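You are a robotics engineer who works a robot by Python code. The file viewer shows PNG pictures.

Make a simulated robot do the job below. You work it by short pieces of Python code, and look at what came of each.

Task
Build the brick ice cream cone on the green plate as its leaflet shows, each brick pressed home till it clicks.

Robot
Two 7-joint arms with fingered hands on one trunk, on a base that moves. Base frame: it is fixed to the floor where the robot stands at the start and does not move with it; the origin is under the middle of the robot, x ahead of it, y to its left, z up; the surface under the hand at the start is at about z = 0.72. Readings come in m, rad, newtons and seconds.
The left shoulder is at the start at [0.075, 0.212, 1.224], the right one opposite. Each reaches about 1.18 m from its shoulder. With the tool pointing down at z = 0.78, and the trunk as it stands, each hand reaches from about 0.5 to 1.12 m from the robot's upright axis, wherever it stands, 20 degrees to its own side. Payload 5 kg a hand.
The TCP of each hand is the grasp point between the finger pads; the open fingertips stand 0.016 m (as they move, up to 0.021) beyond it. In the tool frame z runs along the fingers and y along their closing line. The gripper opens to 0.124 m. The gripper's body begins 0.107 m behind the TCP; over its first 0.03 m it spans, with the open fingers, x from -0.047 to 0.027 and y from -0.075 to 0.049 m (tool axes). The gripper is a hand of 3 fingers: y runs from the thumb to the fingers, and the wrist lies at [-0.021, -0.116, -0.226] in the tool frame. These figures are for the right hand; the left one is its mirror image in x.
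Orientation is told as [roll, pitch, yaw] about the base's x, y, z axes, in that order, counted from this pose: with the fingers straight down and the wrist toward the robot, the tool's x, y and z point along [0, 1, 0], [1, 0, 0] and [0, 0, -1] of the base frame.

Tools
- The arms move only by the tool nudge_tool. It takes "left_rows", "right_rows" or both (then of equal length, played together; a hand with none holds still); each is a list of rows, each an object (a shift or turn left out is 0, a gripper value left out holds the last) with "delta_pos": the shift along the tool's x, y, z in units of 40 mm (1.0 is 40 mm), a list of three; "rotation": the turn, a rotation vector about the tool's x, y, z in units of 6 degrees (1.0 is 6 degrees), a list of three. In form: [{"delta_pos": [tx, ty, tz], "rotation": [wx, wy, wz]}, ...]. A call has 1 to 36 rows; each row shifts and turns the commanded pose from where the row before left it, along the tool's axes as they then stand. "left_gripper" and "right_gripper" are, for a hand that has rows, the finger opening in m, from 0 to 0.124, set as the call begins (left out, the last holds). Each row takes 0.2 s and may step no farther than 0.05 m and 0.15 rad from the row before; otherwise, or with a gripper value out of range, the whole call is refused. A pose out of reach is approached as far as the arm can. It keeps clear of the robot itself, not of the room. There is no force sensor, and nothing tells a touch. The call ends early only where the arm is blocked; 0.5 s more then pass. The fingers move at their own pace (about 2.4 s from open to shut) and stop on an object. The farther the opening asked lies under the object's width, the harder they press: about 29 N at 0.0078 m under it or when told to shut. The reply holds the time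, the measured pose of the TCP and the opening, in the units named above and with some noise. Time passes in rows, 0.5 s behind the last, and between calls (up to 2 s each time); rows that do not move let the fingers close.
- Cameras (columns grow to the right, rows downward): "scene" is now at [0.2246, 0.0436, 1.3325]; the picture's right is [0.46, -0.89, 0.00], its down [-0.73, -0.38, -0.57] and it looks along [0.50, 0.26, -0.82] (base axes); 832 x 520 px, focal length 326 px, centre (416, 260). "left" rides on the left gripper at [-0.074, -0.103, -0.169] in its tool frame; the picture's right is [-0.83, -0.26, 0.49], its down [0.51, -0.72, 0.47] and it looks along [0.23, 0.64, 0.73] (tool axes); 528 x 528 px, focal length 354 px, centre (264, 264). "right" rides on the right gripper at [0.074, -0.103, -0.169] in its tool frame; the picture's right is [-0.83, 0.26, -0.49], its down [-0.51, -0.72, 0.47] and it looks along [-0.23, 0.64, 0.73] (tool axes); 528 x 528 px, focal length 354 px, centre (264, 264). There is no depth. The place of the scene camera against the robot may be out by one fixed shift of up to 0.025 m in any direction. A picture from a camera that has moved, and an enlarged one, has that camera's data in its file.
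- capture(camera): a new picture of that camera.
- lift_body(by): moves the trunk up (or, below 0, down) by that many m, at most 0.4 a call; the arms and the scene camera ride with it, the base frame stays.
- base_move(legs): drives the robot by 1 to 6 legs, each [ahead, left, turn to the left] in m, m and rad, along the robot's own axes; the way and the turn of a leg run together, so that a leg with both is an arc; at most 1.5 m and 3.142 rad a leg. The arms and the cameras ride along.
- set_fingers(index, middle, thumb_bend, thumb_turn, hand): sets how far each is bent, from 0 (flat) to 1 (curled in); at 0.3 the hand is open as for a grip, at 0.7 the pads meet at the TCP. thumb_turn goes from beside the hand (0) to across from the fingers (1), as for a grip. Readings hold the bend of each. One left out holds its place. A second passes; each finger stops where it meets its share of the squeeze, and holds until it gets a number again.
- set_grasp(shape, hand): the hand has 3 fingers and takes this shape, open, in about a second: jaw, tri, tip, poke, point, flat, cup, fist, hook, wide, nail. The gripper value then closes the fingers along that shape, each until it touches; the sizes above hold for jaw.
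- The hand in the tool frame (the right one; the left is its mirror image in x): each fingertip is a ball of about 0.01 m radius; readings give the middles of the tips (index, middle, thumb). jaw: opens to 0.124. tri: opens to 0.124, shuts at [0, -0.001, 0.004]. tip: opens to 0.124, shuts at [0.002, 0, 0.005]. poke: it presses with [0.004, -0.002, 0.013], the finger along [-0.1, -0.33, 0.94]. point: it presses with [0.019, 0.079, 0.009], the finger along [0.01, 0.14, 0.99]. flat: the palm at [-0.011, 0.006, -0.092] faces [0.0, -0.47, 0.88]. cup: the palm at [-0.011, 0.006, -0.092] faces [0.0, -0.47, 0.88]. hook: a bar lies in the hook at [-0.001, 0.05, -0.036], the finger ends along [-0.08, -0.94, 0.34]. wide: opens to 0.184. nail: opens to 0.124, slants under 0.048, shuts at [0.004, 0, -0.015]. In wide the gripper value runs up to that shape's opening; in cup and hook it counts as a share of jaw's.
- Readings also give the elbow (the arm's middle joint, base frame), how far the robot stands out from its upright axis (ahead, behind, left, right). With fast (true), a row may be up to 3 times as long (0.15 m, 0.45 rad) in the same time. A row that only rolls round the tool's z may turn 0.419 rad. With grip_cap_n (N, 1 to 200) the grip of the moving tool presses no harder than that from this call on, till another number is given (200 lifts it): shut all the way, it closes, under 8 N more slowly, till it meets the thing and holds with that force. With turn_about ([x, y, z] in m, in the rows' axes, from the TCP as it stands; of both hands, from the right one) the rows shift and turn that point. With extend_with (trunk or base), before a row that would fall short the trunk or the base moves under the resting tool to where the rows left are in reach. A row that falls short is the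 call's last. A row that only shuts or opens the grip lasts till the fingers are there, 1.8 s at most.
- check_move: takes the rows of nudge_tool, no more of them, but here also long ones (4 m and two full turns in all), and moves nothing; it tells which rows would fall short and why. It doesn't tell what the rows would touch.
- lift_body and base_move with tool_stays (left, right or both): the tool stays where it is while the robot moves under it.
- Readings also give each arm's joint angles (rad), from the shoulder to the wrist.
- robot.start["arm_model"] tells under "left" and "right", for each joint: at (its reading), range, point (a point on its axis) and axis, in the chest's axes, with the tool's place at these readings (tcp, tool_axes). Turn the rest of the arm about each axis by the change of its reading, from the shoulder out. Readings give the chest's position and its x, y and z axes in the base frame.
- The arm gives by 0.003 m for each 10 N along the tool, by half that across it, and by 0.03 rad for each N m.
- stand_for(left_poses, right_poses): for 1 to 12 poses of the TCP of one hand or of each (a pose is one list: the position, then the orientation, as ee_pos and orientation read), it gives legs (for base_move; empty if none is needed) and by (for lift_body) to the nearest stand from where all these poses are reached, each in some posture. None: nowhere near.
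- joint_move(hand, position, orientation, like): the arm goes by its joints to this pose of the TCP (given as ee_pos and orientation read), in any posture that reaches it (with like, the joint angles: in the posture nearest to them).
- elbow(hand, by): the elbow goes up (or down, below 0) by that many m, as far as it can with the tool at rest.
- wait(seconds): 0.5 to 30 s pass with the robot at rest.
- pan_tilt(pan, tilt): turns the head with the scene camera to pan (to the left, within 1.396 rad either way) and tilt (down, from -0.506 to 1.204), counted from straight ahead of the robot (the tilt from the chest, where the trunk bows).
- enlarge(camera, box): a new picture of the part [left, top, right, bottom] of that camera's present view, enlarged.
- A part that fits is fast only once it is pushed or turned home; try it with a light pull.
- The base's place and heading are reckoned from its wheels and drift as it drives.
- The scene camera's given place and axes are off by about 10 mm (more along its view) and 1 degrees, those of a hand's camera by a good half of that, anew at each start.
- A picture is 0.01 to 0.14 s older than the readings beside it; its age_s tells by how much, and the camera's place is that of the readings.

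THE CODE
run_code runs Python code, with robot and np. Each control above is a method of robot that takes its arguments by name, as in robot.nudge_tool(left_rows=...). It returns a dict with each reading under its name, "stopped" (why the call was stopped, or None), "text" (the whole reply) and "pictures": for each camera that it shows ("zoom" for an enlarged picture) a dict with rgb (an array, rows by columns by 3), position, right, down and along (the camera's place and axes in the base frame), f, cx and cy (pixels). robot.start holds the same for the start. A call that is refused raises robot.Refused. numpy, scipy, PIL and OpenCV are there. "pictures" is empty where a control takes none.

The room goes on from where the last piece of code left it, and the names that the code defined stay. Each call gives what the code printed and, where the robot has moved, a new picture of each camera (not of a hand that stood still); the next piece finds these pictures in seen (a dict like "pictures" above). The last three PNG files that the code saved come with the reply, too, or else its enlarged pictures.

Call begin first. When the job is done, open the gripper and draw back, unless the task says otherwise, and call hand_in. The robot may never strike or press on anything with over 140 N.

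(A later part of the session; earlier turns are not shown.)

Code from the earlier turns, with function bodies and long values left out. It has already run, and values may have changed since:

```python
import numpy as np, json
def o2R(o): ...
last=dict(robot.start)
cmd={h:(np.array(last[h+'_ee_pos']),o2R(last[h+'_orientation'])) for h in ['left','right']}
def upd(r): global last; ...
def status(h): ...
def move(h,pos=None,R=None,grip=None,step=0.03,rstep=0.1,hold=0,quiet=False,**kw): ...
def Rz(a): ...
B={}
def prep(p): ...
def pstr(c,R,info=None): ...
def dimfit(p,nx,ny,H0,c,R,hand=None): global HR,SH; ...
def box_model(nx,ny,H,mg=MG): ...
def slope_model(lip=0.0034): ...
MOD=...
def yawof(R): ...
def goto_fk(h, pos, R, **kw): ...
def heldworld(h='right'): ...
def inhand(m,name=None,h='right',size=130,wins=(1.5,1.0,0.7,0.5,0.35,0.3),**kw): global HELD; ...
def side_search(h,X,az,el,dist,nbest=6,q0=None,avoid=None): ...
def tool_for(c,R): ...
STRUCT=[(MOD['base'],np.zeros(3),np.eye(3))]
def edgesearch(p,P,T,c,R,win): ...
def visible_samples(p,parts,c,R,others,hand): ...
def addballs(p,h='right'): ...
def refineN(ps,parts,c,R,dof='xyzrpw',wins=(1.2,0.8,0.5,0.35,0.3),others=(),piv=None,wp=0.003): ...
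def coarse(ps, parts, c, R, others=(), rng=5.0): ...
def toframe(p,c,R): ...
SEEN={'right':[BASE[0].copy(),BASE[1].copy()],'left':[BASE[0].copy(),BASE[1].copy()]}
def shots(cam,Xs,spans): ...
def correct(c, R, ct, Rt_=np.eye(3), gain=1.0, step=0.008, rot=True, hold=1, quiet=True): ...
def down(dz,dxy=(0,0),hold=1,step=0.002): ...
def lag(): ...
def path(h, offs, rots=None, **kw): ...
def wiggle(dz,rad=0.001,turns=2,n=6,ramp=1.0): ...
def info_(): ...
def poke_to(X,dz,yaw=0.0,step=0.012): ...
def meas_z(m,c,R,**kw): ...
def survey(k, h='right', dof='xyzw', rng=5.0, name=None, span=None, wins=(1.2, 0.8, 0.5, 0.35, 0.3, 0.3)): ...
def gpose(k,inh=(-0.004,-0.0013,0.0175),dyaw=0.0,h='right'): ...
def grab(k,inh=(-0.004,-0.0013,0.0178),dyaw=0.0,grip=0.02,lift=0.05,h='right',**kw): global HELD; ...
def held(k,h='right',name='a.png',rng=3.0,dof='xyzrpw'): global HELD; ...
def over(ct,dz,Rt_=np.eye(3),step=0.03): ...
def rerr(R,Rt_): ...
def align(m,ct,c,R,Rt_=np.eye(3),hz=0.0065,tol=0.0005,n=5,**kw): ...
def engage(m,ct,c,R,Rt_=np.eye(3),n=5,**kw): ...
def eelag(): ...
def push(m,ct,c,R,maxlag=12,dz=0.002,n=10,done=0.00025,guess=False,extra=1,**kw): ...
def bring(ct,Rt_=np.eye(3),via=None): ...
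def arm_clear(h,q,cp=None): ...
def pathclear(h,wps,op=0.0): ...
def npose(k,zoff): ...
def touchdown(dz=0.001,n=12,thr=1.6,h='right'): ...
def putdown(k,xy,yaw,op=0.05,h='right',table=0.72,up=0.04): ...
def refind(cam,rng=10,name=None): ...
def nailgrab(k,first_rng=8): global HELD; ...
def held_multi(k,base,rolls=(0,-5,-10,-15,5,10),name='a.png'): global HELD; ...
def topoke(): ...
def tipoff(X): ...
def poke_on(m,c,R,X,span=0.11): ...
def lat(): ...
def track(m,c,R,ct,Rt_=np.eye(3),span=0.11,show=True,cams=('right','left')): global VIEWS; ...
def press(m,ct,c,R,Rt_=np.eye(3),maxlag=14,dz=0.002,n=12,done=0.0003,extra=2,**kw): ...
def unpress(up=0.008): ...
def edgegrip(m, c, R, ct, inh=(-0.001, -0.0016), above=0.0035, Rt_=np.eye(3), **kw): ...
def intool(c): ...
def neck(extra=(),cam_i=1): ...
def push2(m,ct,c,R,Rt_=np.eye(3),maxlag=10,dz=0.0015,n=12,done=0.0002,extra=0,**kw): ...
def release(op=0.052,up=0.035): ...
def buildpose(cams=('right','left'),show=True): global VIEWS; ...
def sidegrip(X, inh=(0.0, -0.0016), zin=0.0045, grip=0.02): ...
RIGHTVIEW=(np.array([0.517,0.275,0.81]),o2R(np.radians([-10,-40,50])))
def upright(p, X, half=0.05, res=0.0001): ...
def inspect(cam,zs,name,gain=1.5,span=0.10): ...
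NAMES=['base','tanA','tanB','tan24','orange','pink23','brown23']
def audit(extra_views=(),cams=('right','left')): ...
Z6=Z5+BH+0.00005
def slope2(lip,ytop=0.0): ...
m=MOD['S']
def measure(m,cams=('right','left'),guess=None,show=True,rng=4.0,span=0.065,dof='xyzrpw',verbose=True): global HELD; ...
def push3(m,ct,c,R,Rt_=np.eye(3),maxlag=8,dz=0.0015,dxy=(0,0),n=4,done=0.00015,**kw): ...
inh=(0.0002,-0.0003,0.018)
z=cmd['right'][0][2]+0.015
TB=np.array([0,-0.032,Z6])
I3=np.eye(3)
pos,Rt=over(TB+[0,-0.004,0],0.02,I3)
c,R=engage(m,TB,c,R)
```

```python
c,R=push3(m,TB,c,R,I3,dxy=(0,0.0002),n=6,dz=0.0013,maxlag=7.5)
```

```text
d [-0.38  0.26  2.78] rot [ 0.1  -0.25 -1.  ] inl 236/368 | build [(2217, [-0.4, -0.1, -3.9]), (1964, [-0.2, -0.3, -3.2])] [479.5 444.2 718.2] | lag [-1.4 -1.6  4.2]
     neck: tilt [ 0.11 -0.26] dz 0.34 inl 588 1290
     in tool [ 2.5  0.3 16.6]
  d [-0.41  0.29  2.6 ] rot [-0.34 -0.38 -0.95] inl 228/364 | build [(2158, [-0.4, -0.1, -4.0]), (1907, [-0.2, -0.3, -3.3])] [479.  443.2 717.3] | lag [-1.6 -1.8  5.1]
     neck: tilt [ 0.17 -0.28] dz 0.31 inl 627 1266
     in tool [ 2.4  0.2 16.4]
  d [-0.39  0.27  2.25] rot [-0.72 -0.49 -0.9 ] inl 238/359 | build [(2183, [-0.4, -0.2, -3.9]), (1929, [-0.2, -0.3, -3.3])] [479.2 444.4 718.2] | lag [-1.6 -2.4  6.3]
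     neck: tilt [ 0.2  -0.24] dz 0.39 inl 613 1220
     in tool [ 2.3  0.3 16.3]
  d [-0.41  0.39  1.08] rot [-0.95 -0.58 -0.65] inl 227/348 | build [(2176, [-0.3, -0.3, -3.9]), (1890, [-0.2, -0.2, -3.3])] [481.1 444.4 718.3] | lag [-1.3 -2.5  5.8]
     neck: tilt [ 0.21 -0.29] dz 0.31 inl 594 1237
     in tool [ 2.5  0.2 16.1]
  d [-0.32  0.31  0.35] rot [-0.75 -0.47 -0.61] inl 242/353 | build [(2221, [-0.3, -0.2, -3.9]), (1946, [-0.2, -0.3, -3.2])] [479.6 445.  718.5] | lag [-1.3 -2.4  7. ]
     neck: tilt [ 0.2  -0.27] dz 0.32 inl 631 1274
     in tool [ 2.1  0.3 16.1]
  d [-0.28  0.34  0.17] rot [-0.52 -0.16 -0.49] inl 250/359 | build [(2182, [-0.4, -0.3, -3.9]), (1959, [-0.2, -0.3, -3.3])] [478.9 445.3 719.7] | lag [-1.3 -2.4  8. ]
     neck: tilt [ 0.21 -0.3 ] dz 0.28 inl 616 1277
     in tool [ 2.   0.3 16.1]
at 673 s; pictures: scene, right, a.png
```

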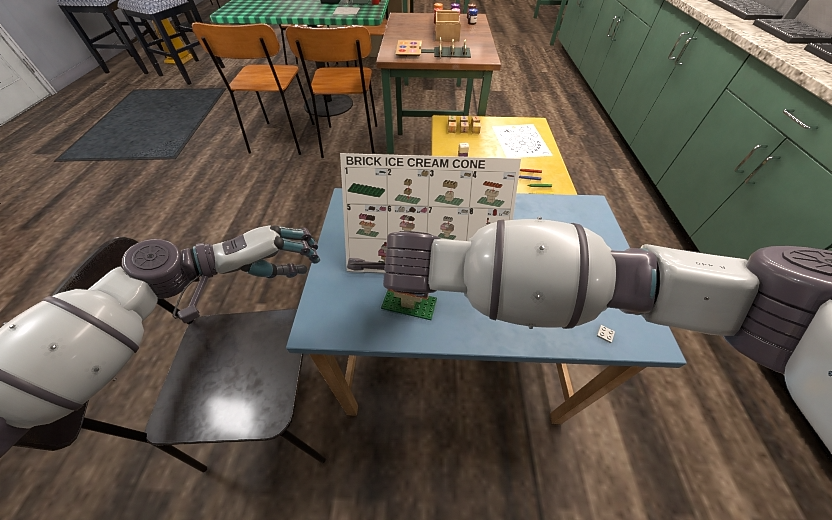

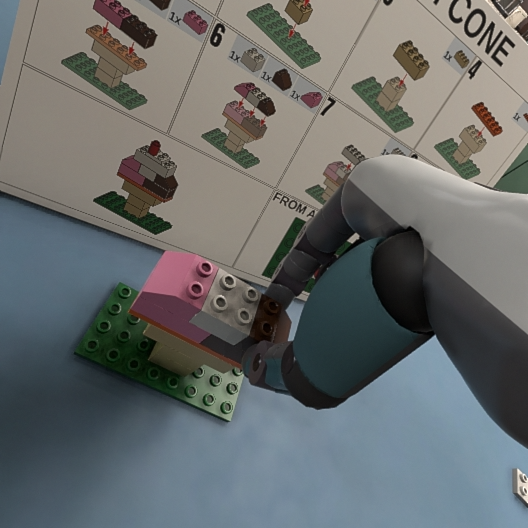

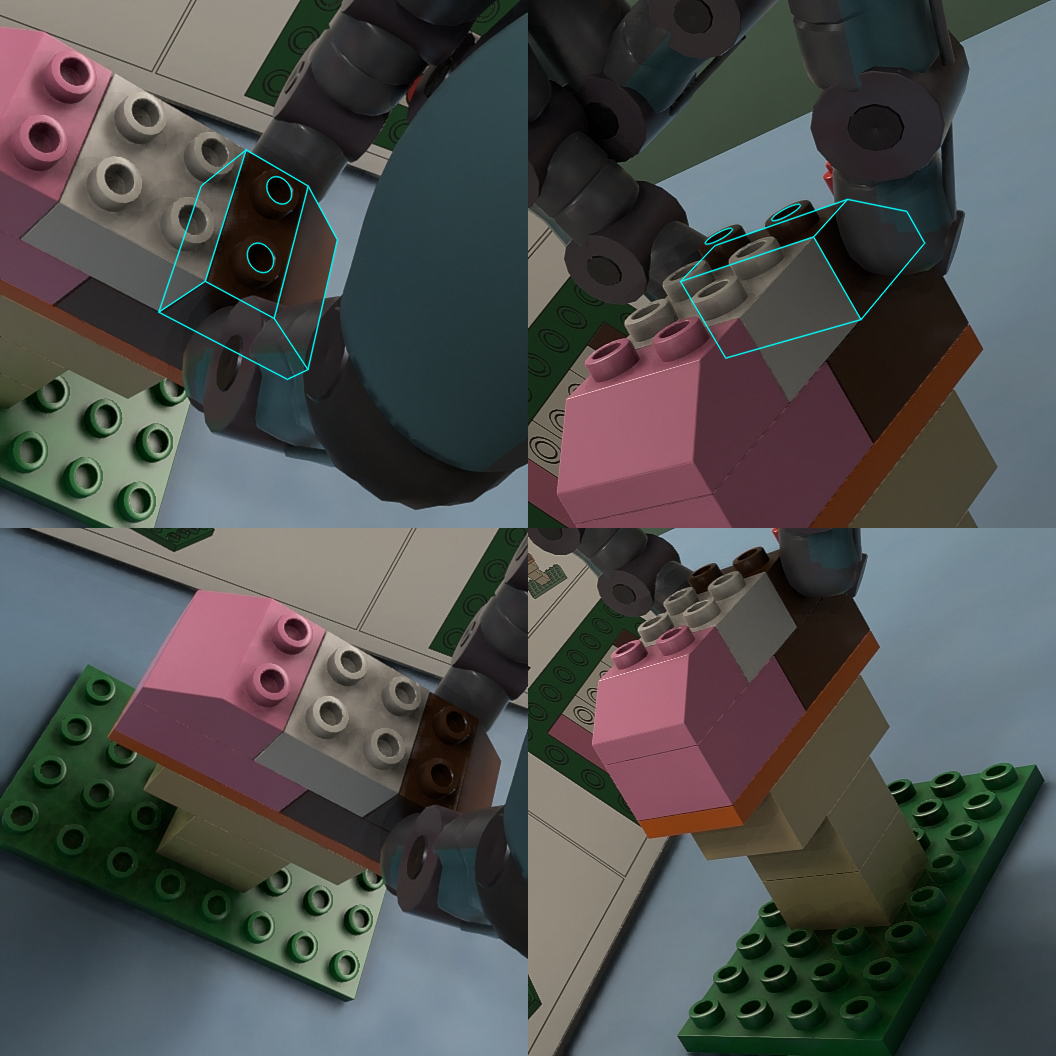

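```python
c,R=push3(m,TB,c,R,I3,dxy=(0,0.0001),n=1,dz=0.0012,maxlag=8.6)
down(-0.003,(0,-0.0005)); release(op=0.05,up=0.04); STRUCT.append((m,TB,I3)); NAMES.append('brownS'); refind('right'); _=audit()
print(RIGHTVIEW)
inspect('left',[[0,0,0.035],[0,-0.01,0.09]],'b.png',span=0.11,gain=1.8)
```

```text
d [-0.42  0.47 -0.05] rot [ 0.21  0.01 -0.73] inl 214/360 | build [(2167, [-0.4, -0.2, -3.9]), (1974, [-0.2, -0.3, -3.3])] [478.1 445.3 718.8] | lag [-0.9 -2.4  7.5]
     neck: tilt [ 0.19 -0.32] dz 0.29 inl 623 1314
     in tool [ 2.2  0.2 15.9]
home
right c [478.98 444.86 717.05] rpy [-0.29 -0.12 -4.1 ] inl 2839/4870 rms 0.076 sd [0.03 0.02 0.05 0.   0.   0.  ]
base     d [ 0.01 -0.01  0.04] rot [-0.21 -0.13 -0.01] inl 2168/3102
tanA     d [0.11 0.05 0.06] rot [ 0.33 -0.41  0.18] inl 773/907
tanB     d [ 0.04 -0.06 -0.14] rot [ 0.62 -0.2   0.01] inl 703/923
tan24    d [-0.01  0.02 -0.14] rot [ 0.14  0.22 -0.03] inl 1187/1369
orange   d [ 0.08 -0.01  0.05] rot [ 0.02 -0.18 -0.05] inl 1423/1612
pink23   d [ 0.05  0.06 -0.01] rot [ 0.28 -0.03  0.13] inl 976/1162
brown23  d [0.05 0.32 0.01] rot [-0.09 -0.27 -0.23] inl 571/673
white22  d [ 0.05 -0.15 -0.09] rot [-0.46 -0.24 -0.32] inl 1091/1277
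pinkS    d [-0.08 -0.13 -0.09] rot [0.01 0.01 0.41] inl 769/1350
brownS   d [-0.12  0.31  0.01] rot [-0.32 -0.15 -0.38] inl 371/573
(array([0.517, 0.275, 0.81 ]), array([[-0.68265926,  0.49240388,  0.53992106],
       [ 0.71852726,  0.58682409,  0.37330426],
       [-0.13302222,  0.64278761, -0.75440651]]))
at 679 s; pictures: scene, right, a.png, b.png
```

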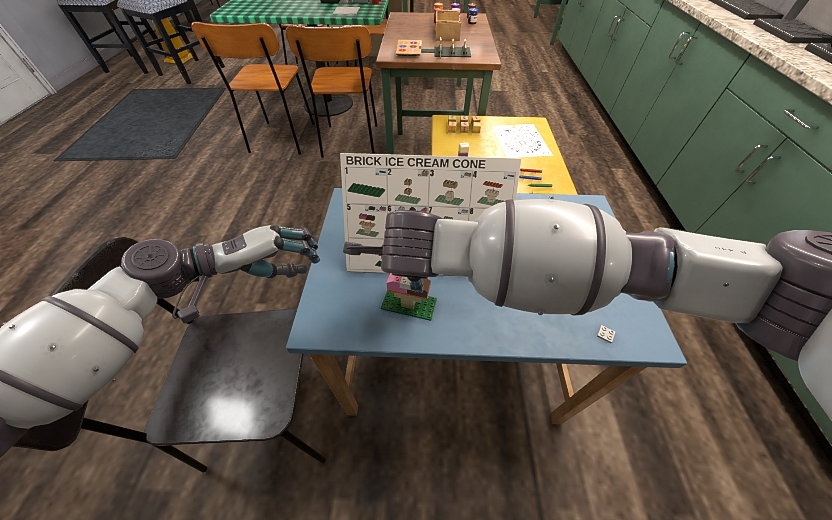

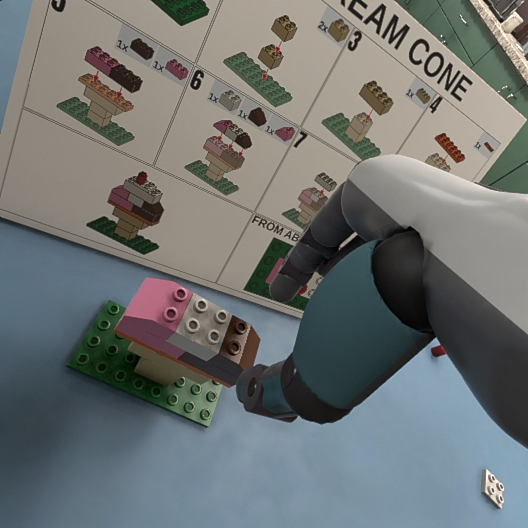

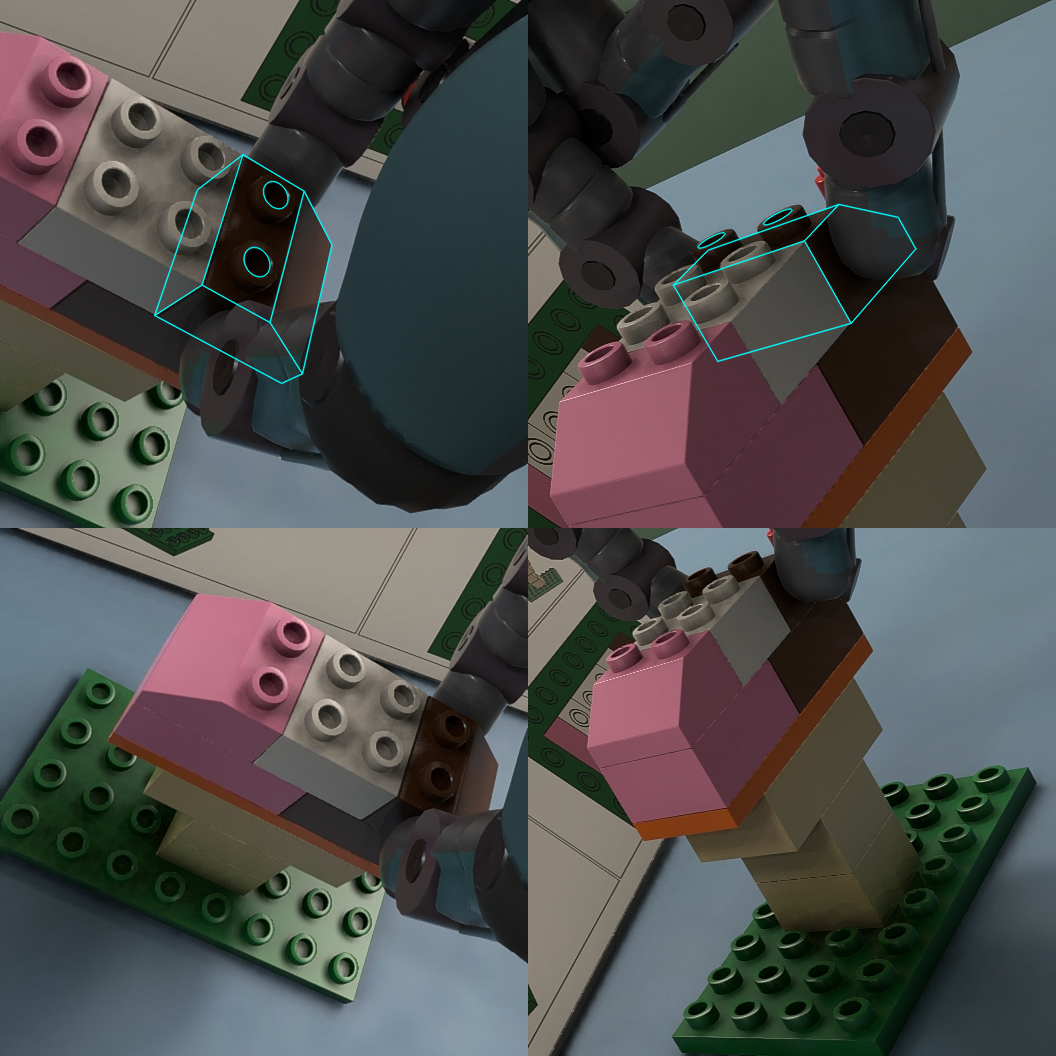

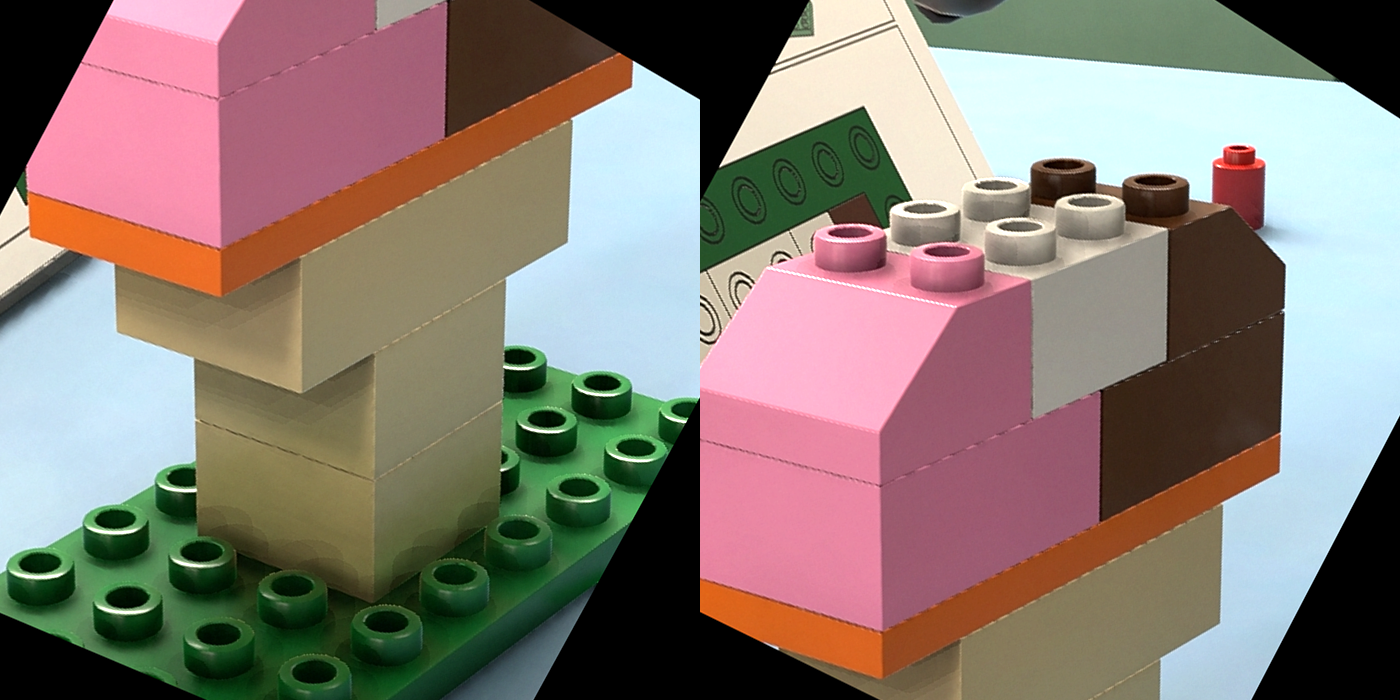

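```python
SEEN_top=[SEEN['right'][0].copy(),SEEN['right'][1].copy()]
pv,Rv=RIGHTVIEW; pv=pv+[0,-0.005,0.01]
wps=[(np.r_[cmd['right'][0][:2],0.885],cmd['right'][1]),(np.array([0.49,0.28,0.885]),cmd['right'][1]),(pv+[-0.01,0,0.04],Rv),(pv,Rv)]
pathclear('right',wps,0.03)
for p_,R_ in wps[:2]: move('right',p_,R_,quiet=True)
move('right',grip=0.02,hold=2,quiet=True)
for p_,R_ in wps[2:]: move('right',p_,R_,quiet=True,hold=1)
status('right'); refind('right'); _=audit(); inspect('right',[[0,0,0.035],[0,-0.015,0.09]],'b.png',span=0.11,gain=1.8)
```

```text
[0.477 0.415 0.885] hand 0.124 arm 0.318 ikerr 0.00 mg 0.39
[0.49  0.28  0.885] hand 0.134 arm 0.328 ikerr 0.00 mg 0.41
[0.507 0.27  0.86 ] hand 0.126 arm 0.309 ikerr 0.00 mg 0.38
[0.517 0.27  0.82 ] hand 0.097 arm 0.281 ikerr 0.00 mg 0.54
right t=686.6 pos [0.5168 0.2675 0.8195] ori(deg) [-10.2  -40.05  50.36] open 0.0194 | err mm [-0.2 -2.5 -0.5] deg [-0.06 -0.15  0.24] stopped None
right c [480.2  446.87 718.78] rpy [ 0.37 -0.11 -4.22] inl 1870/4166 rms 0.077 sd [0.03 0.04 0.02 0.01 0.01 0.01]
base     d [ 0.05 -0.02 -0.01] rot [-0.18 -0.09 -0.06] inl 2082/3003
tanA     d [0.07 0.08 0.09] rot [ 0.28 -0.4   0.11] inl 754/983
tanB     d [-0.12  0.13  0.03] rot [ 0.49 -0.18 -0.01] inl 739/1000
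tan24    d [-0.14 -0.04 -0.07] rot [ 0.05  0.25 -0.22] inl 1192/1485
orange   d [ 0.05 -0.08  0.07] rot [ 0.05 -0.14 -0.04] inl 1415/1663
pink23   d [-0.11  0.15  0.09] rot [0.24 0.05 0.18] inl 659/850
brown23  d [ 0.16  0.47 -0.16] rot [0.24 0.17 0.2 ] inl 654/879
white22  d [0.14 0.08 0.01] rot [-0.36 -0.41  0.3 ] inl 442/728
pinkS    d [ 0.05 -0.5  -0.19] rot [-0.8  -0.12 -0.12] inl 427/711
brownS   d [ 0.08  0.23 -0.  ] rot [-0.49 -0.23  0.08] inl 413/703
at 687 s; pictures: scene, right, b.png
```

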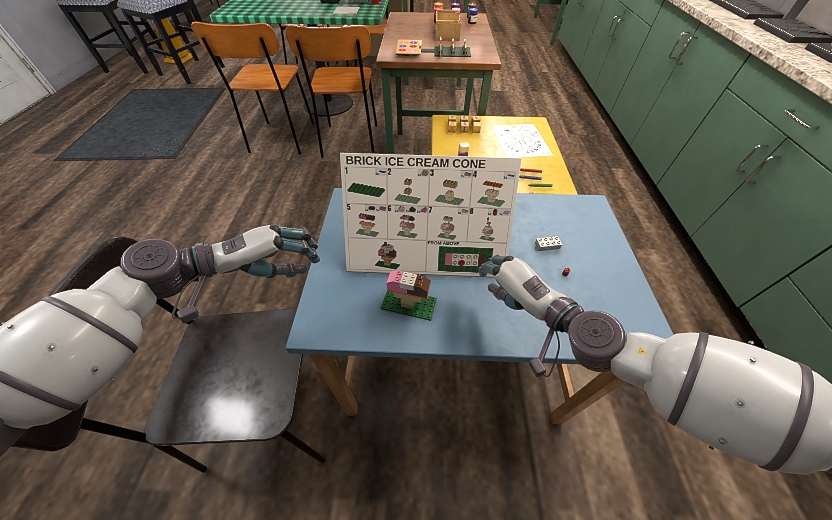

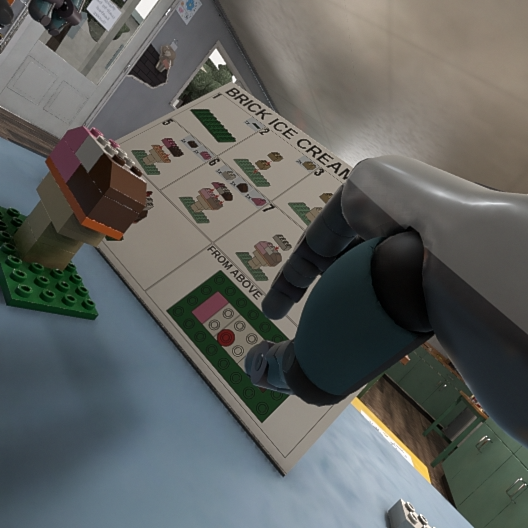

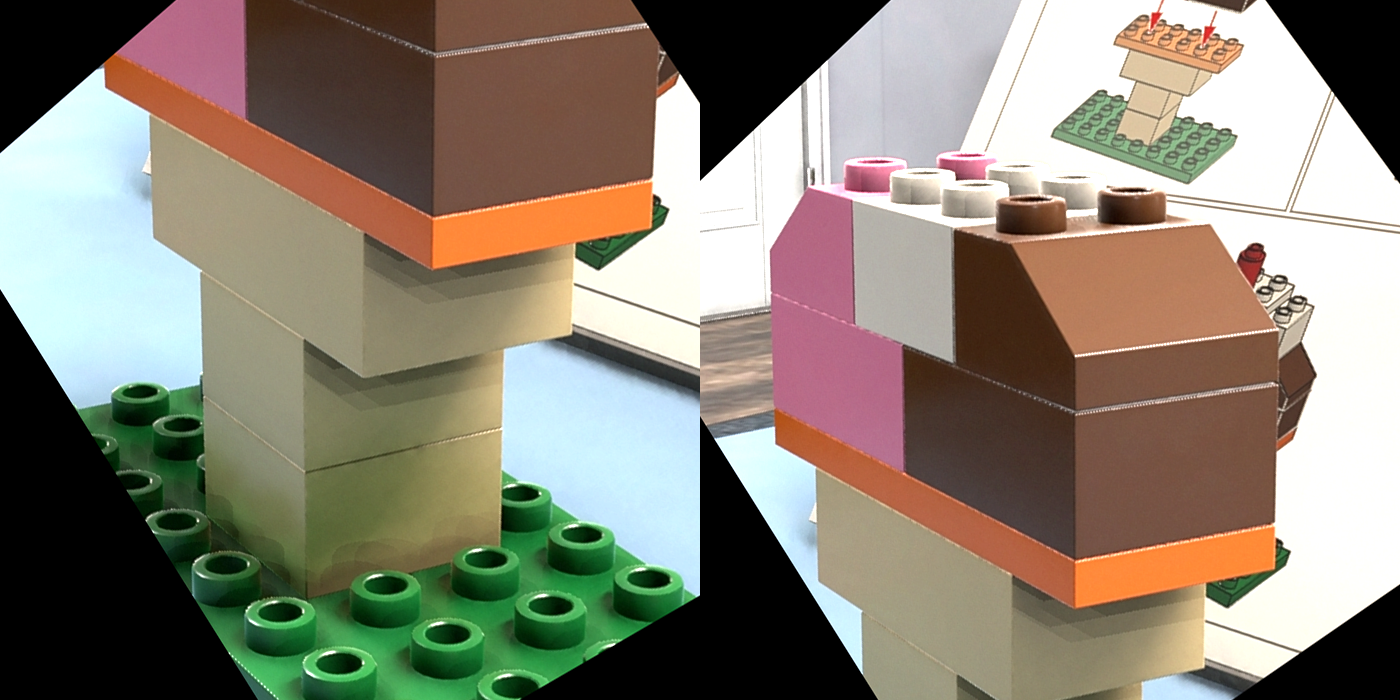

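```python
SEEN_rv=[SEEN['right'][0].copy(),SEEN['right'][1].copy()]; SEEN['right']=[SEEN_top[0].copy(),SEEN_top[1].copy()]
Rt=o2R([0,0,yawof(SEEN['right'][1])])
move('right',pv+[-0.01,0,0.04],Rv,quiet=True); move('right',[0.49,0.28,0.88],Rt,quiet=True); move('right',grip=0.046,hold=2,quiet=True)
move('right',[0.478,0.408,0.875],Rt,quiet=True,hold=1)
refind('right')
sidegrip([0,-0.0375,Z6+0.0088],inh=(0.0012,-0.0003),grip=0.018)
br=STRUCT.pop(); c,R=track(m,TB,I3,TB,I3); print(intool(c),last['right_fingertips'])
```

```text
right c [478.05 444.61 718.67] rpy [-0.36 -0.18 -3.99] inl 2766/4602 rms 0.070 sd [0.02 0.01 0.05 0.   0.   0.  ]
   right c [478.5  444.   717.35] rpy [-0.42 -0.12 -4.  ] 2740 lag [-1.4 -2.1  2.1]
  hand off [-0.3 -1.8  9.3]
   right c [479.87 444.77 718.7 ] rpy [-0.32 -0.24 -3.97] 2764 lag [-2.  -1.3  1.8]
  hand off [-0.6  0.1 -0.4]
0.0254
  d [-0.43  0.38 -0.06] rot [ 0.15 -0.05 -0.89] inl 223/376 | build [(2209, [-0.7, -0.2, -2.6]), (2002, [-0.6, -0.2, -2.0])] [477.2 444.8 719.5] | lag [-1.9 -1.5  1.8]
[ 7.4 -2.2 12. ] [[0.002, 0.021, 0.005], [-0.0117, -0.004, -0.0663], [-0.0002, -0.0237, 0.0034]]
at 698 s; pictures: scene, right, a.png
```

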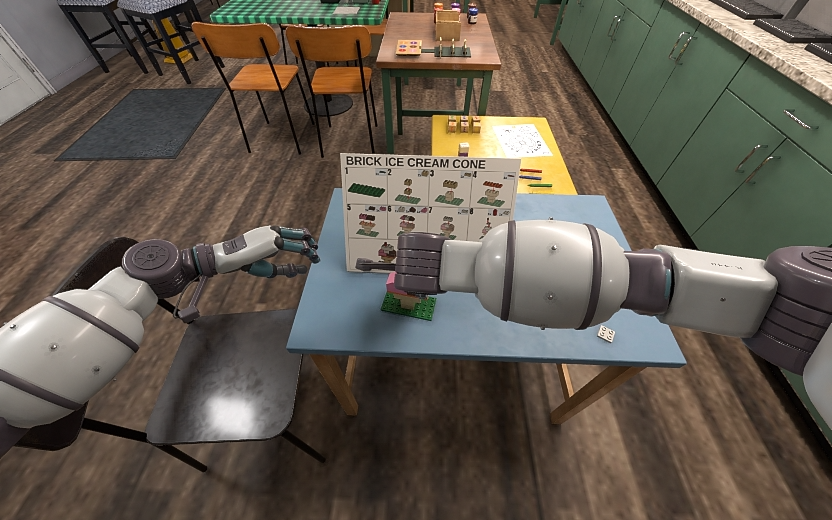

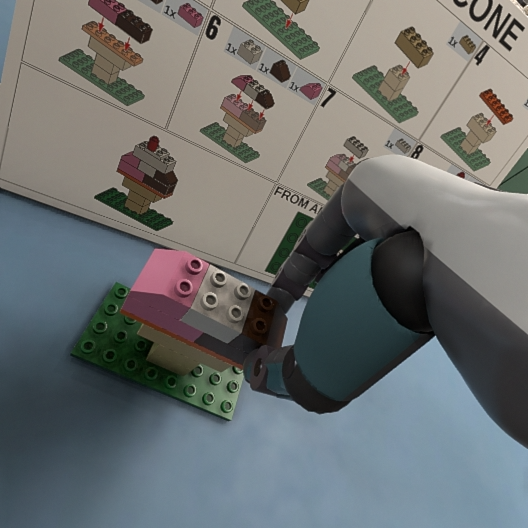

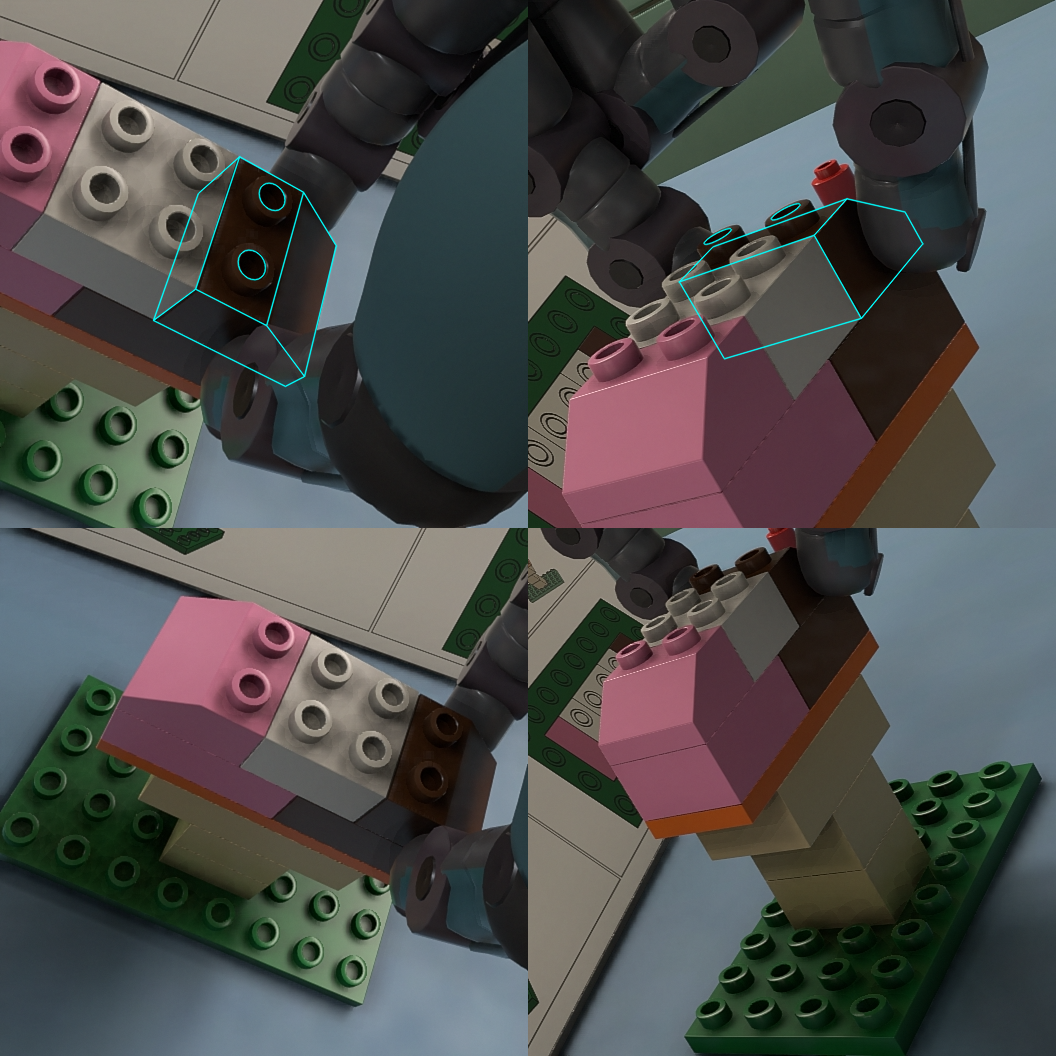

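```python
c,R=push3(m,TB,c,R,I3,dxy=(0,0.0001),n=6,dz=0.0012,maxlag=6.8,done=-1)
```

```text
d [-0.38  0.36 -0.08] rot [ 0.11  0.01 -0.82] inl 220/385 | build [(2168, [-0.5, -0.1, -3.2]), (1938, [-0.2, -0.3, -2.5])] [475.7 444.6 717.5] | lag [-1.9 -1.6  2.6]
     neck: tilt [0.17 0.16] dz -0.07 inl 584 1240
     in tool [ 7.3 -2.2 12.3]
  d [-0.41  0.37 -0.08] rot [ 0.14 -0.05 -0.9 ] inl 223/385 | build [(2189, [-0.4, -0.1, -2.9]), (1987, [-0.2, -0.3, -2.3])] [475.3 444.8 717.9] | lag [-2.5 -1.2  3.2]
     neck: tilt [ 0.21 -0.24] dz 0.28 inl 621 1304
     in tool [ 7.2 -2.6 11.9]
  d [-0.41  0.37 -0.05] rot [ 0.11 -0.05 -0.86] inl 223/382 | build [(2234, [-0.3, -0.2, -3.1]), (1953, [-0.2, -0.3, -2.3])] [476.9 445.8 719.6] | lag [-2.5 -1.3  4.3]
     neck: tilt [ 0.21 -0.27] dz 0.31 inl 610 1286
     in tool [ 7.3 -2.5 11.8]
  d [-0.34  0.32 -0.25] rot [ 0.75 -0.22 -0.92] inl 207/385 | build [(2215, [-0.3, -0.3, -3.0]), (1944, [-0.2, -0.3, -2.3])] [476.7 445.8 719.6] | lag [-2.5 -1.4  5.1]
     neck: tilt [ 0.26 -0.25] dz 0.34 inl 603 1298
     in tool [ 7.2 -2.4 11.6]
  d [-0.6   0.43 -0.13] rot [ 0.63 -0.07 -1.31] inl 200/382 | build [(2055, [0.1, -0.2, -2.9]), (1656, [0.3, -0.2, -2.3])] [476.4 446.8 719.8] | lag [-2.3 -2.6  4.5]
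     neck: tilt [ 0.71 -0.25] dz 0.42 inl 609 1325
     in tool [ 7.4 -2.8 11.3]
  d [-0.38  0.42 -0.22] rot [ 0.85 -0.37 -0.93] inl 194/381 | build [(2061, [0.2, -0.1, -2.9]), (1628, [0.4, -0.2, -2.2])] [476.3 447.1 719.1] | lag [-2.2 -2.7  5.6]
     neck: tilt [ 0.82 -0.24] dz 0.49 inl 600 1309
     in tool [ 7.3 -2.5 11.3]
at 702 s; pictures: scene, a.png
```

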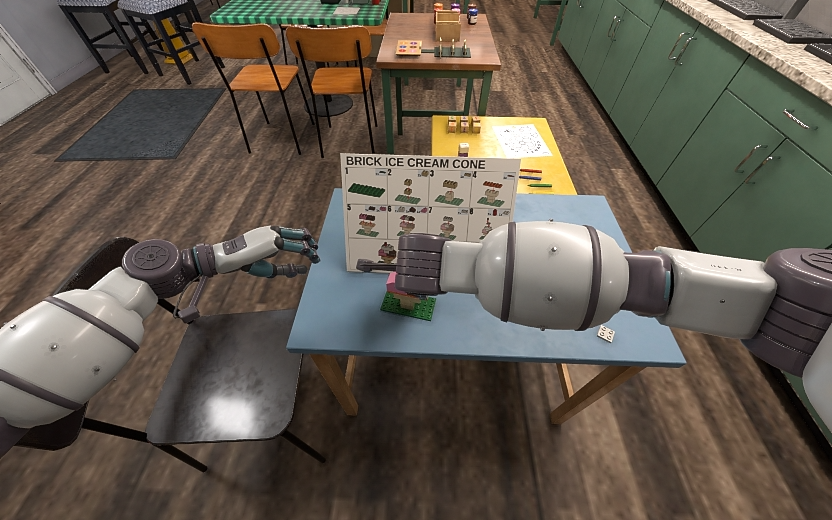

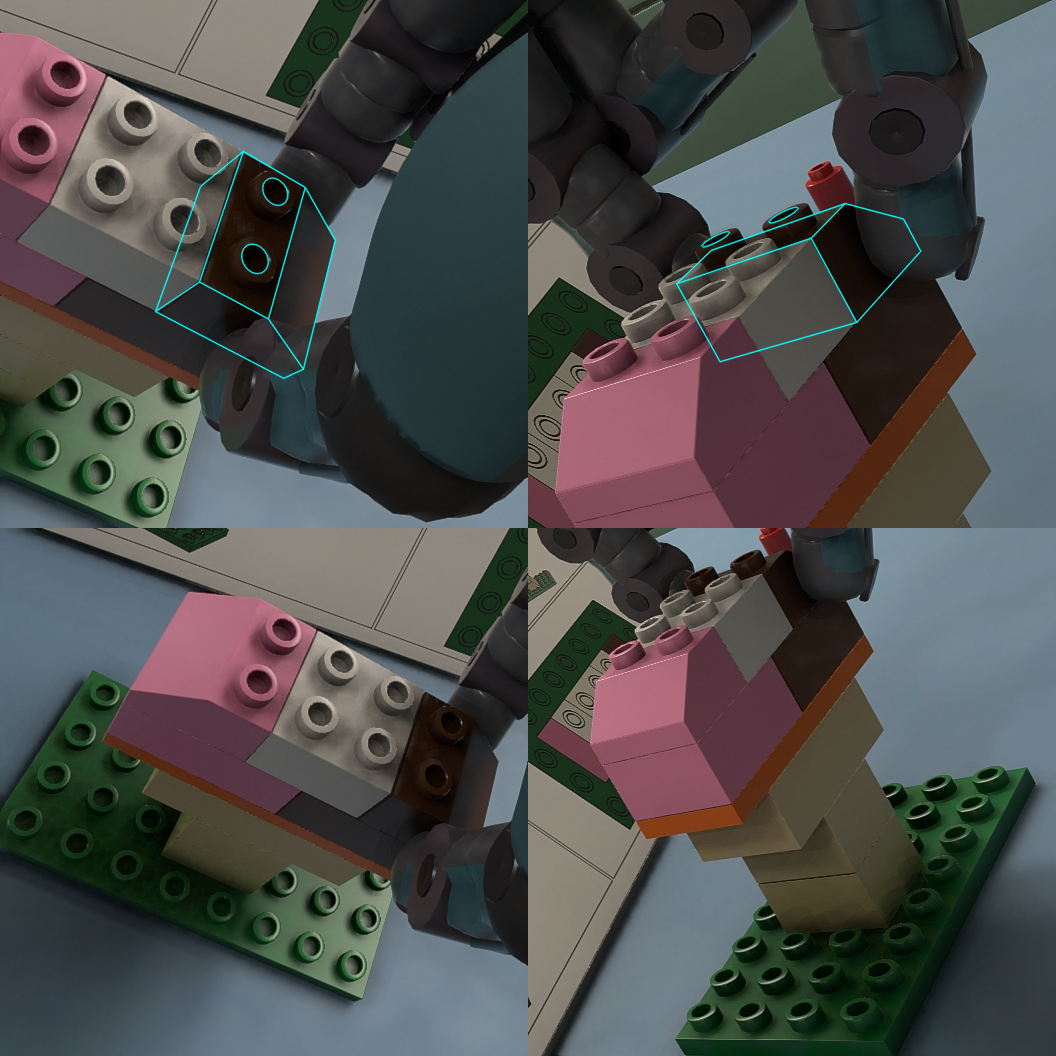

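```python
down(-0.002,(0,0.0003)); release(op=0.048,up=0.045); STRUCT.append(br); refind('right'); SEEN_top=[SEEN['right'][0].copy(),SEEN['right'][1].copy()]
def goright(dz=0.0,name='b.png',Xs=([0,0,0.035],[0,-0.015,0.09]),zs=0.885):
    global SEEN_top
    SEEN_top=[SEEN['right'][0].copy(),SEEN['right'][1].copy()]
    z=max(zs,cmd['right'][0][2])
    move('right',np.r_[cmd['right'][0][:2],z],quiet=True); move('right',[0.49,0.28,z],quiet=True); move('right',grip=0.02,hold=2,quiet=True)
    move('right',pv+[-0.01,0,0.04+dz],Rv,quiet=True); move('right',pv+[0,0,dz],Rv,quiet=True,hold=2)
    refind('right'); audit(); inspect('right',list(Xs),name,span=0.11,gain=1.8); SEEN['right']=[SEEN_top[0].copy(),SEEN_top[1].copy()]
goright()
```

```text
right c [475.49 447.39 717.63] rpy [ 0.15  0.03 -4.68] inl 2482/4566 rms 0.077 sd [0.03 0.02 0.06 0.   0.   0.  ]
right c [478.79 448.57 718.41] rpy [ 1.1  -0.09 -4.91] inl 1919/4090 rms 0.070 sd [0.04 0.05 0.02 0.   0.01 0.01]
base     d [ 0.27 -0.52 -0.23] rot [-0.98 -0.31 -0.27] inl 1830/2910
tanA     d [ 0.05 -0.03  0.06] rot [ 0.05 -0.18 -0.1 ] inl 717/992
tanB     d [-0.05  0.07 -0.01] rot [ 0.29 -0.07 -0.23] inl 805/1007
tan24    d [-0.08  0.07 -0.11] rot [ 0.06  0.25 -0.17] inl 1248/1495
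orange   d [0.12 0.07 0.03] rot [ 0.05 -0.16  0.01] inl 1407/1670
pink23   d [-0.04  0.15  0.07] rot [ 0.04 -0.07  0.03] inl 640/841
brown23  d [ 0.17  0.52 -0.13] rot [0.22 0.11 0.21] inl 759/888
white22  d [0.17 0.23 0.06] rot [-0.23 -0.56  0.38] inl 465/754
pinkS    d [ 0.09 -0.28 -0.08] rot [ 0.13 -0.26 -0.23] inl 481/710
brownS   d [ 0.07  0.28 -0.01] rot [ 0.19 -0.39  0.12] inl 471/742
at 715 s; pictures: scene, right, b.png
```

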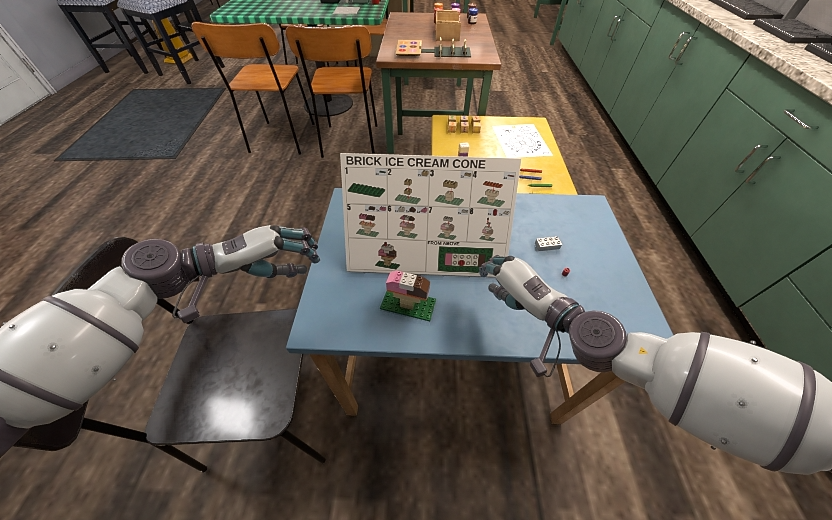

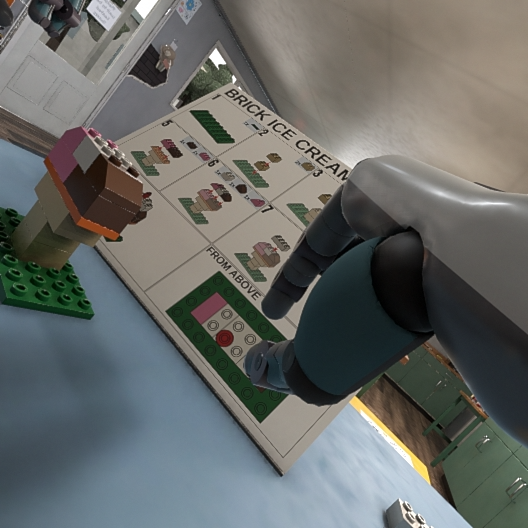

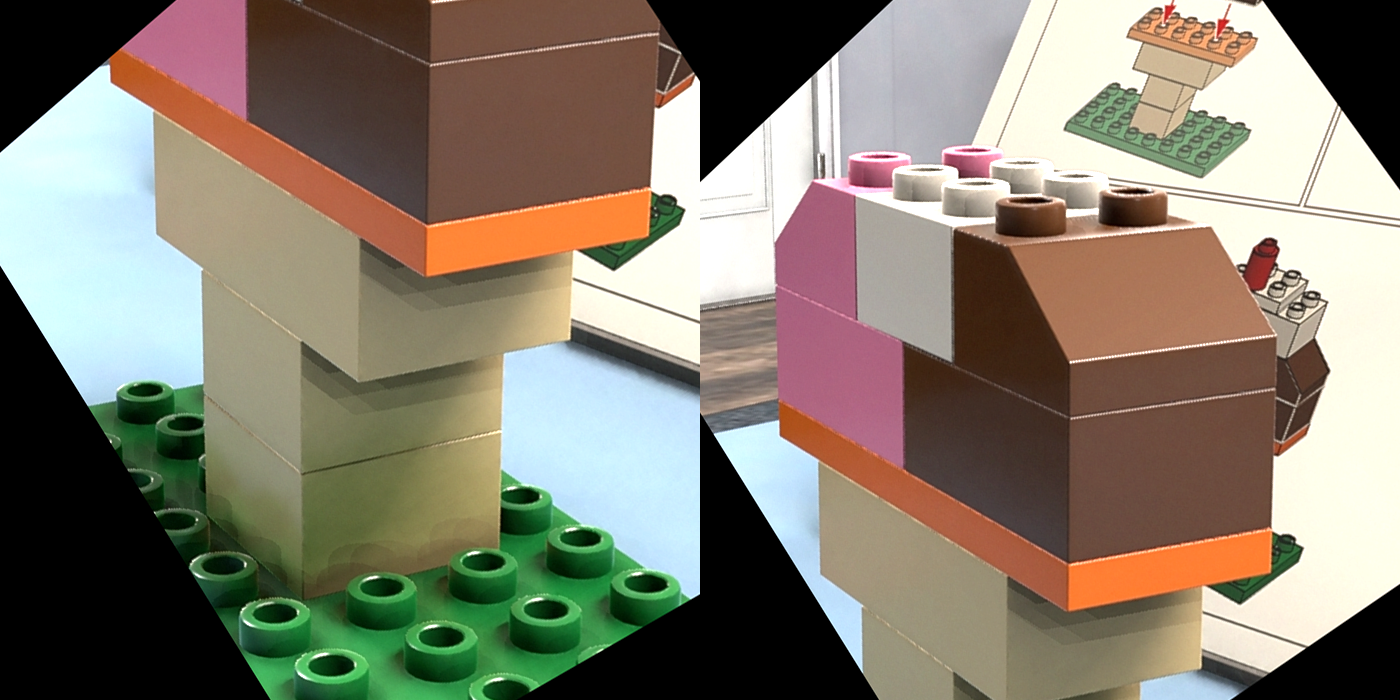

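```python
inh=(-0.001,-0.0013,0.0178); pos,Rt=gpose('white24',inh)
wps=[(pv+[-0.01,-0.02,0.04],Rv),(np.array([0.50,0.10,0.85]),Rt),(np.r_[pos[:2],0.80],Rt),(pos,Rt)]
pathclear('right',wps,0.052)
```

```text
[0.507 0.25  0.86 ] hand 0.101 arm 0.288 ikerr 0.00 mg 0.53
[0.5  0.1  0.85] hand 0.124 arm 0.333 ikerr 0.00 mg 0.41
[0.747 0.1   0.8  ] hand 0.082 arm 0.166 ikerr 0.00 mg 0.35
[0.747 0.1   0.739] hand 0.083 arm 0.148 ikerr 0.00 mg 0.40
at 715 s; pictures: none, as the robot has not moved
```

```python
for p_,R_ in wps[:2]: move('right',p_,R_,quiet=True)
upd(robot.set_grasp(shape='jaw',hand='right')); move('right',grip=0.05,hold=5,quiet=True,grip_cap_n=200)
move('right',*wps[2],hold=1); survey('white24',rng=8,name='b.png')
pos,Rt=gpose('white24',inh); goto_fk('right',pos+[0,0,0.022],Rt,step=0.01,hold=1); survey('white24',rng=5)
grab('white24',inh,grip=0.018,lift=0.05)
```

```text
right t=724.0 pos [0.7467 0.0976 0.8009] ori(deg) [ 0.   -0.11 19.31] open 0.0497 | err mm [-0.  -2.4  0.9] deg [ 0.04 -0.11  0.33] stopped None
white24 c [741.94  98.47 719.86] rpy [ 0.    0.   18.88] inl 340/475 rms 0.061 sd [0.08 0.02 0.15 0.01]
right t=725.4 pos [0.7433 0.1019 0.7591] ori(deg) [ 0.11  0.   18.91] open 0.0497 | err mm [-1.3 -0.3 -0.5] deg [0.13 0.07 0.39] stopped None
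white24 c [743.09  99.75 720.23] rpy [ 0.    0.   18.84] inl 307/483 rms 0.066 sd [0.11 0.03 0.17 0.03]
white24 c [743.35  99.76 720.86] rpy [ 0.    0.   18.79] inl 304/437 rms 0.060 sd [0.09 0.02 0.13 0.02]
white24 c [743.15  98.32 720.27] rpy [ 0.    0.   18.82] inl 299/428 rms 0.063 sd [0.09 0.02 0.13 0.02]
before closing, in tool [-0.5 -1.3 18.6]
0.0268 [[0.0075, 0.023, 0.0044], [-0.0149, 0.0233, 0.0044], [-0.0004, -0.0228, 0.003]]
in hand c [-0.26 -0.99 17.37] rpy [-0.95  0.69 -0.98] inl 313/365 rms 0.051 sd [0.09 0.02 0.12 0.02 0.03 0.02]
at 730 s; pictures: scene, right, b.png, a.png
```

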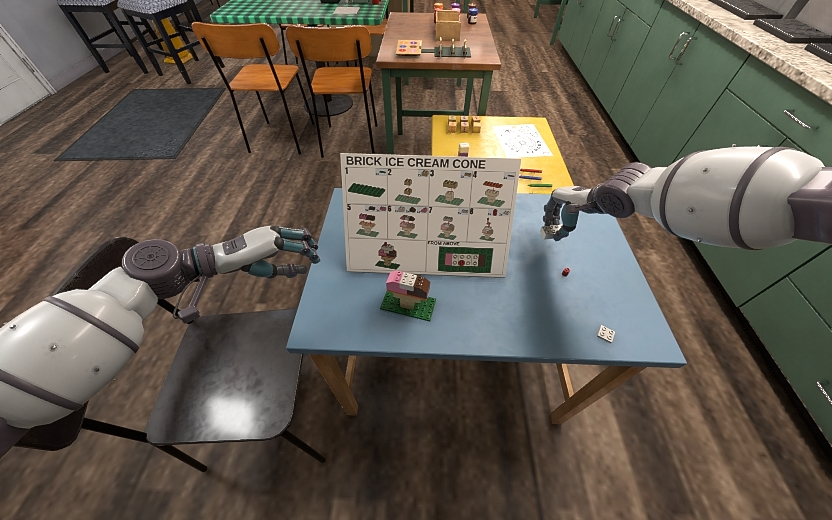

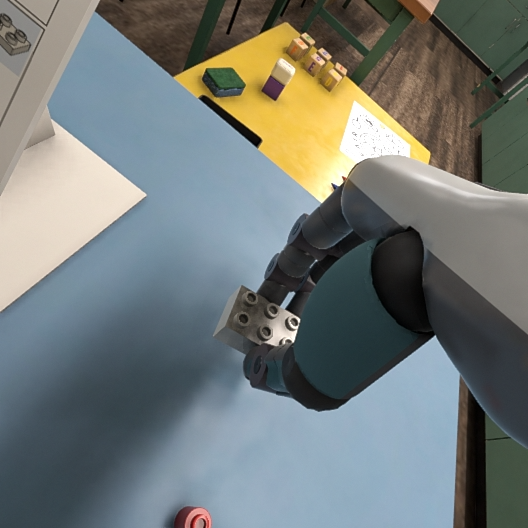

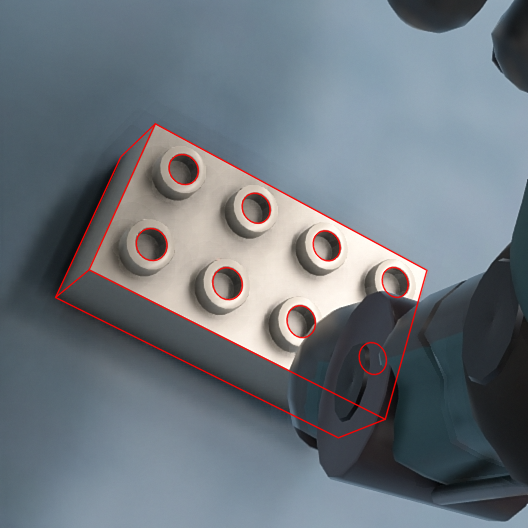

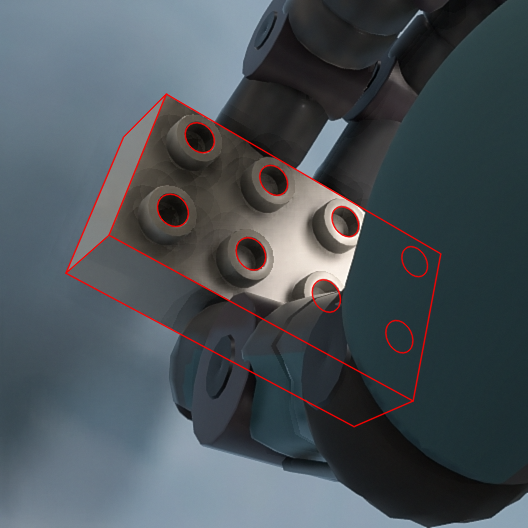

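```python
move('right',np.r_[cmd['right'][0][:2],0.83],quiet=True); move('right',[0.50,0.10,0.87],[0,0,0],hold=1)
move('left',cmd['left'][0]+[0,0,0.03],hold=2); refind('left')
m=MOD['24']; Z7=Z6+0.01925; T7=np.array([0,0,Z7]); held('white24')
pos,Rt=over(T7,0.02); pathclear('right',[(np.r_[0.49,0.2,0.89],Rt),(np.r_[pos[:2],0.89],Rt),(pos,Rt)],0.03)
move('right',np.r_[0.49,0.2,0.89],Rt,quiet=True); move('right',np.r_[pos[:2],0.89],Rt,quiet=True); goto_fk('right',pos,Rt,step=0.01,hold=1)
c,R=measure(m,rng=6,span=0.1)
```

```text
right t=733.7 pos [0.5009 0.099  0.869 ] ori(deg) [0.17 0.17 0.23] open 0.0267 | err mm [ 0.9 -1.  -1. ] deg [0.17 0.17 0.23] stopped None
left t=734.5 pos [0.4502 0.6662 0.8938] ori(deg) [  0.23 -39.88 -50.13] open 0.0209 | err mm [ 0.2  1.2 -1.2] deg [ 0.21 -0.06  0.01] stopped None
left c [475.65 447.55 722.15] rpy [ 0.71  0.06 -4.02] inl 2148/4427 rms 0.074 sd [0.04 0.06 0.04 0.01 0.01 0.01]
in hand c [-0.56 -1.02 17.73] rpy [-0.99  0.26 -0.24] inl 294/363 rms 0.048 sd [0.08 0.04 0.13 0.02 0.03 0.02]
[0.49 0.2  0.89] hand 0.150 arm 0.344 ikerr 0.00 mg 0.40
[0.476 0.447 0.89 ] hand 0.132 arm 0.327 ikerr 0.00 mg 0.42
[0.476 0.447 0.865] hand 0.119 arm 0.314 ikerr 0.00 mg 0.57
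right t=739.3 pos [0.4756 0.4481 0.8632] ori(deg) [ 1.15 -0.06 -4.58] open 0.0262 | err mm [-3.2 -0.6 -0.4] deg [-0.01 -0.24  0.19] stopped None
  right build c [477.47 446.2  718.76] rpy [ 0.11 -0.13 -4.7 ] inl 1517/2916 rms 0.073 sd [0.04 0.03 0.09 0.01 0.   0.01]
  left build c [475.8  446.55 723.1 ] rpy [ 0.79  0.   -3.66] inl 1407/3403 rms 0.073 sd [0.05 0.07 0.04 0.01 0.01 0.01]
  piece [ -1.25   1.23 125.16] rpy [-0.18  0.23 -0.13] inl 530/753
  in hand c [-0.49 -0.73 18.52] rpy [-1.11  0.12 -0.21]
at 739 s; pictures: scene, right, left, a.png
```

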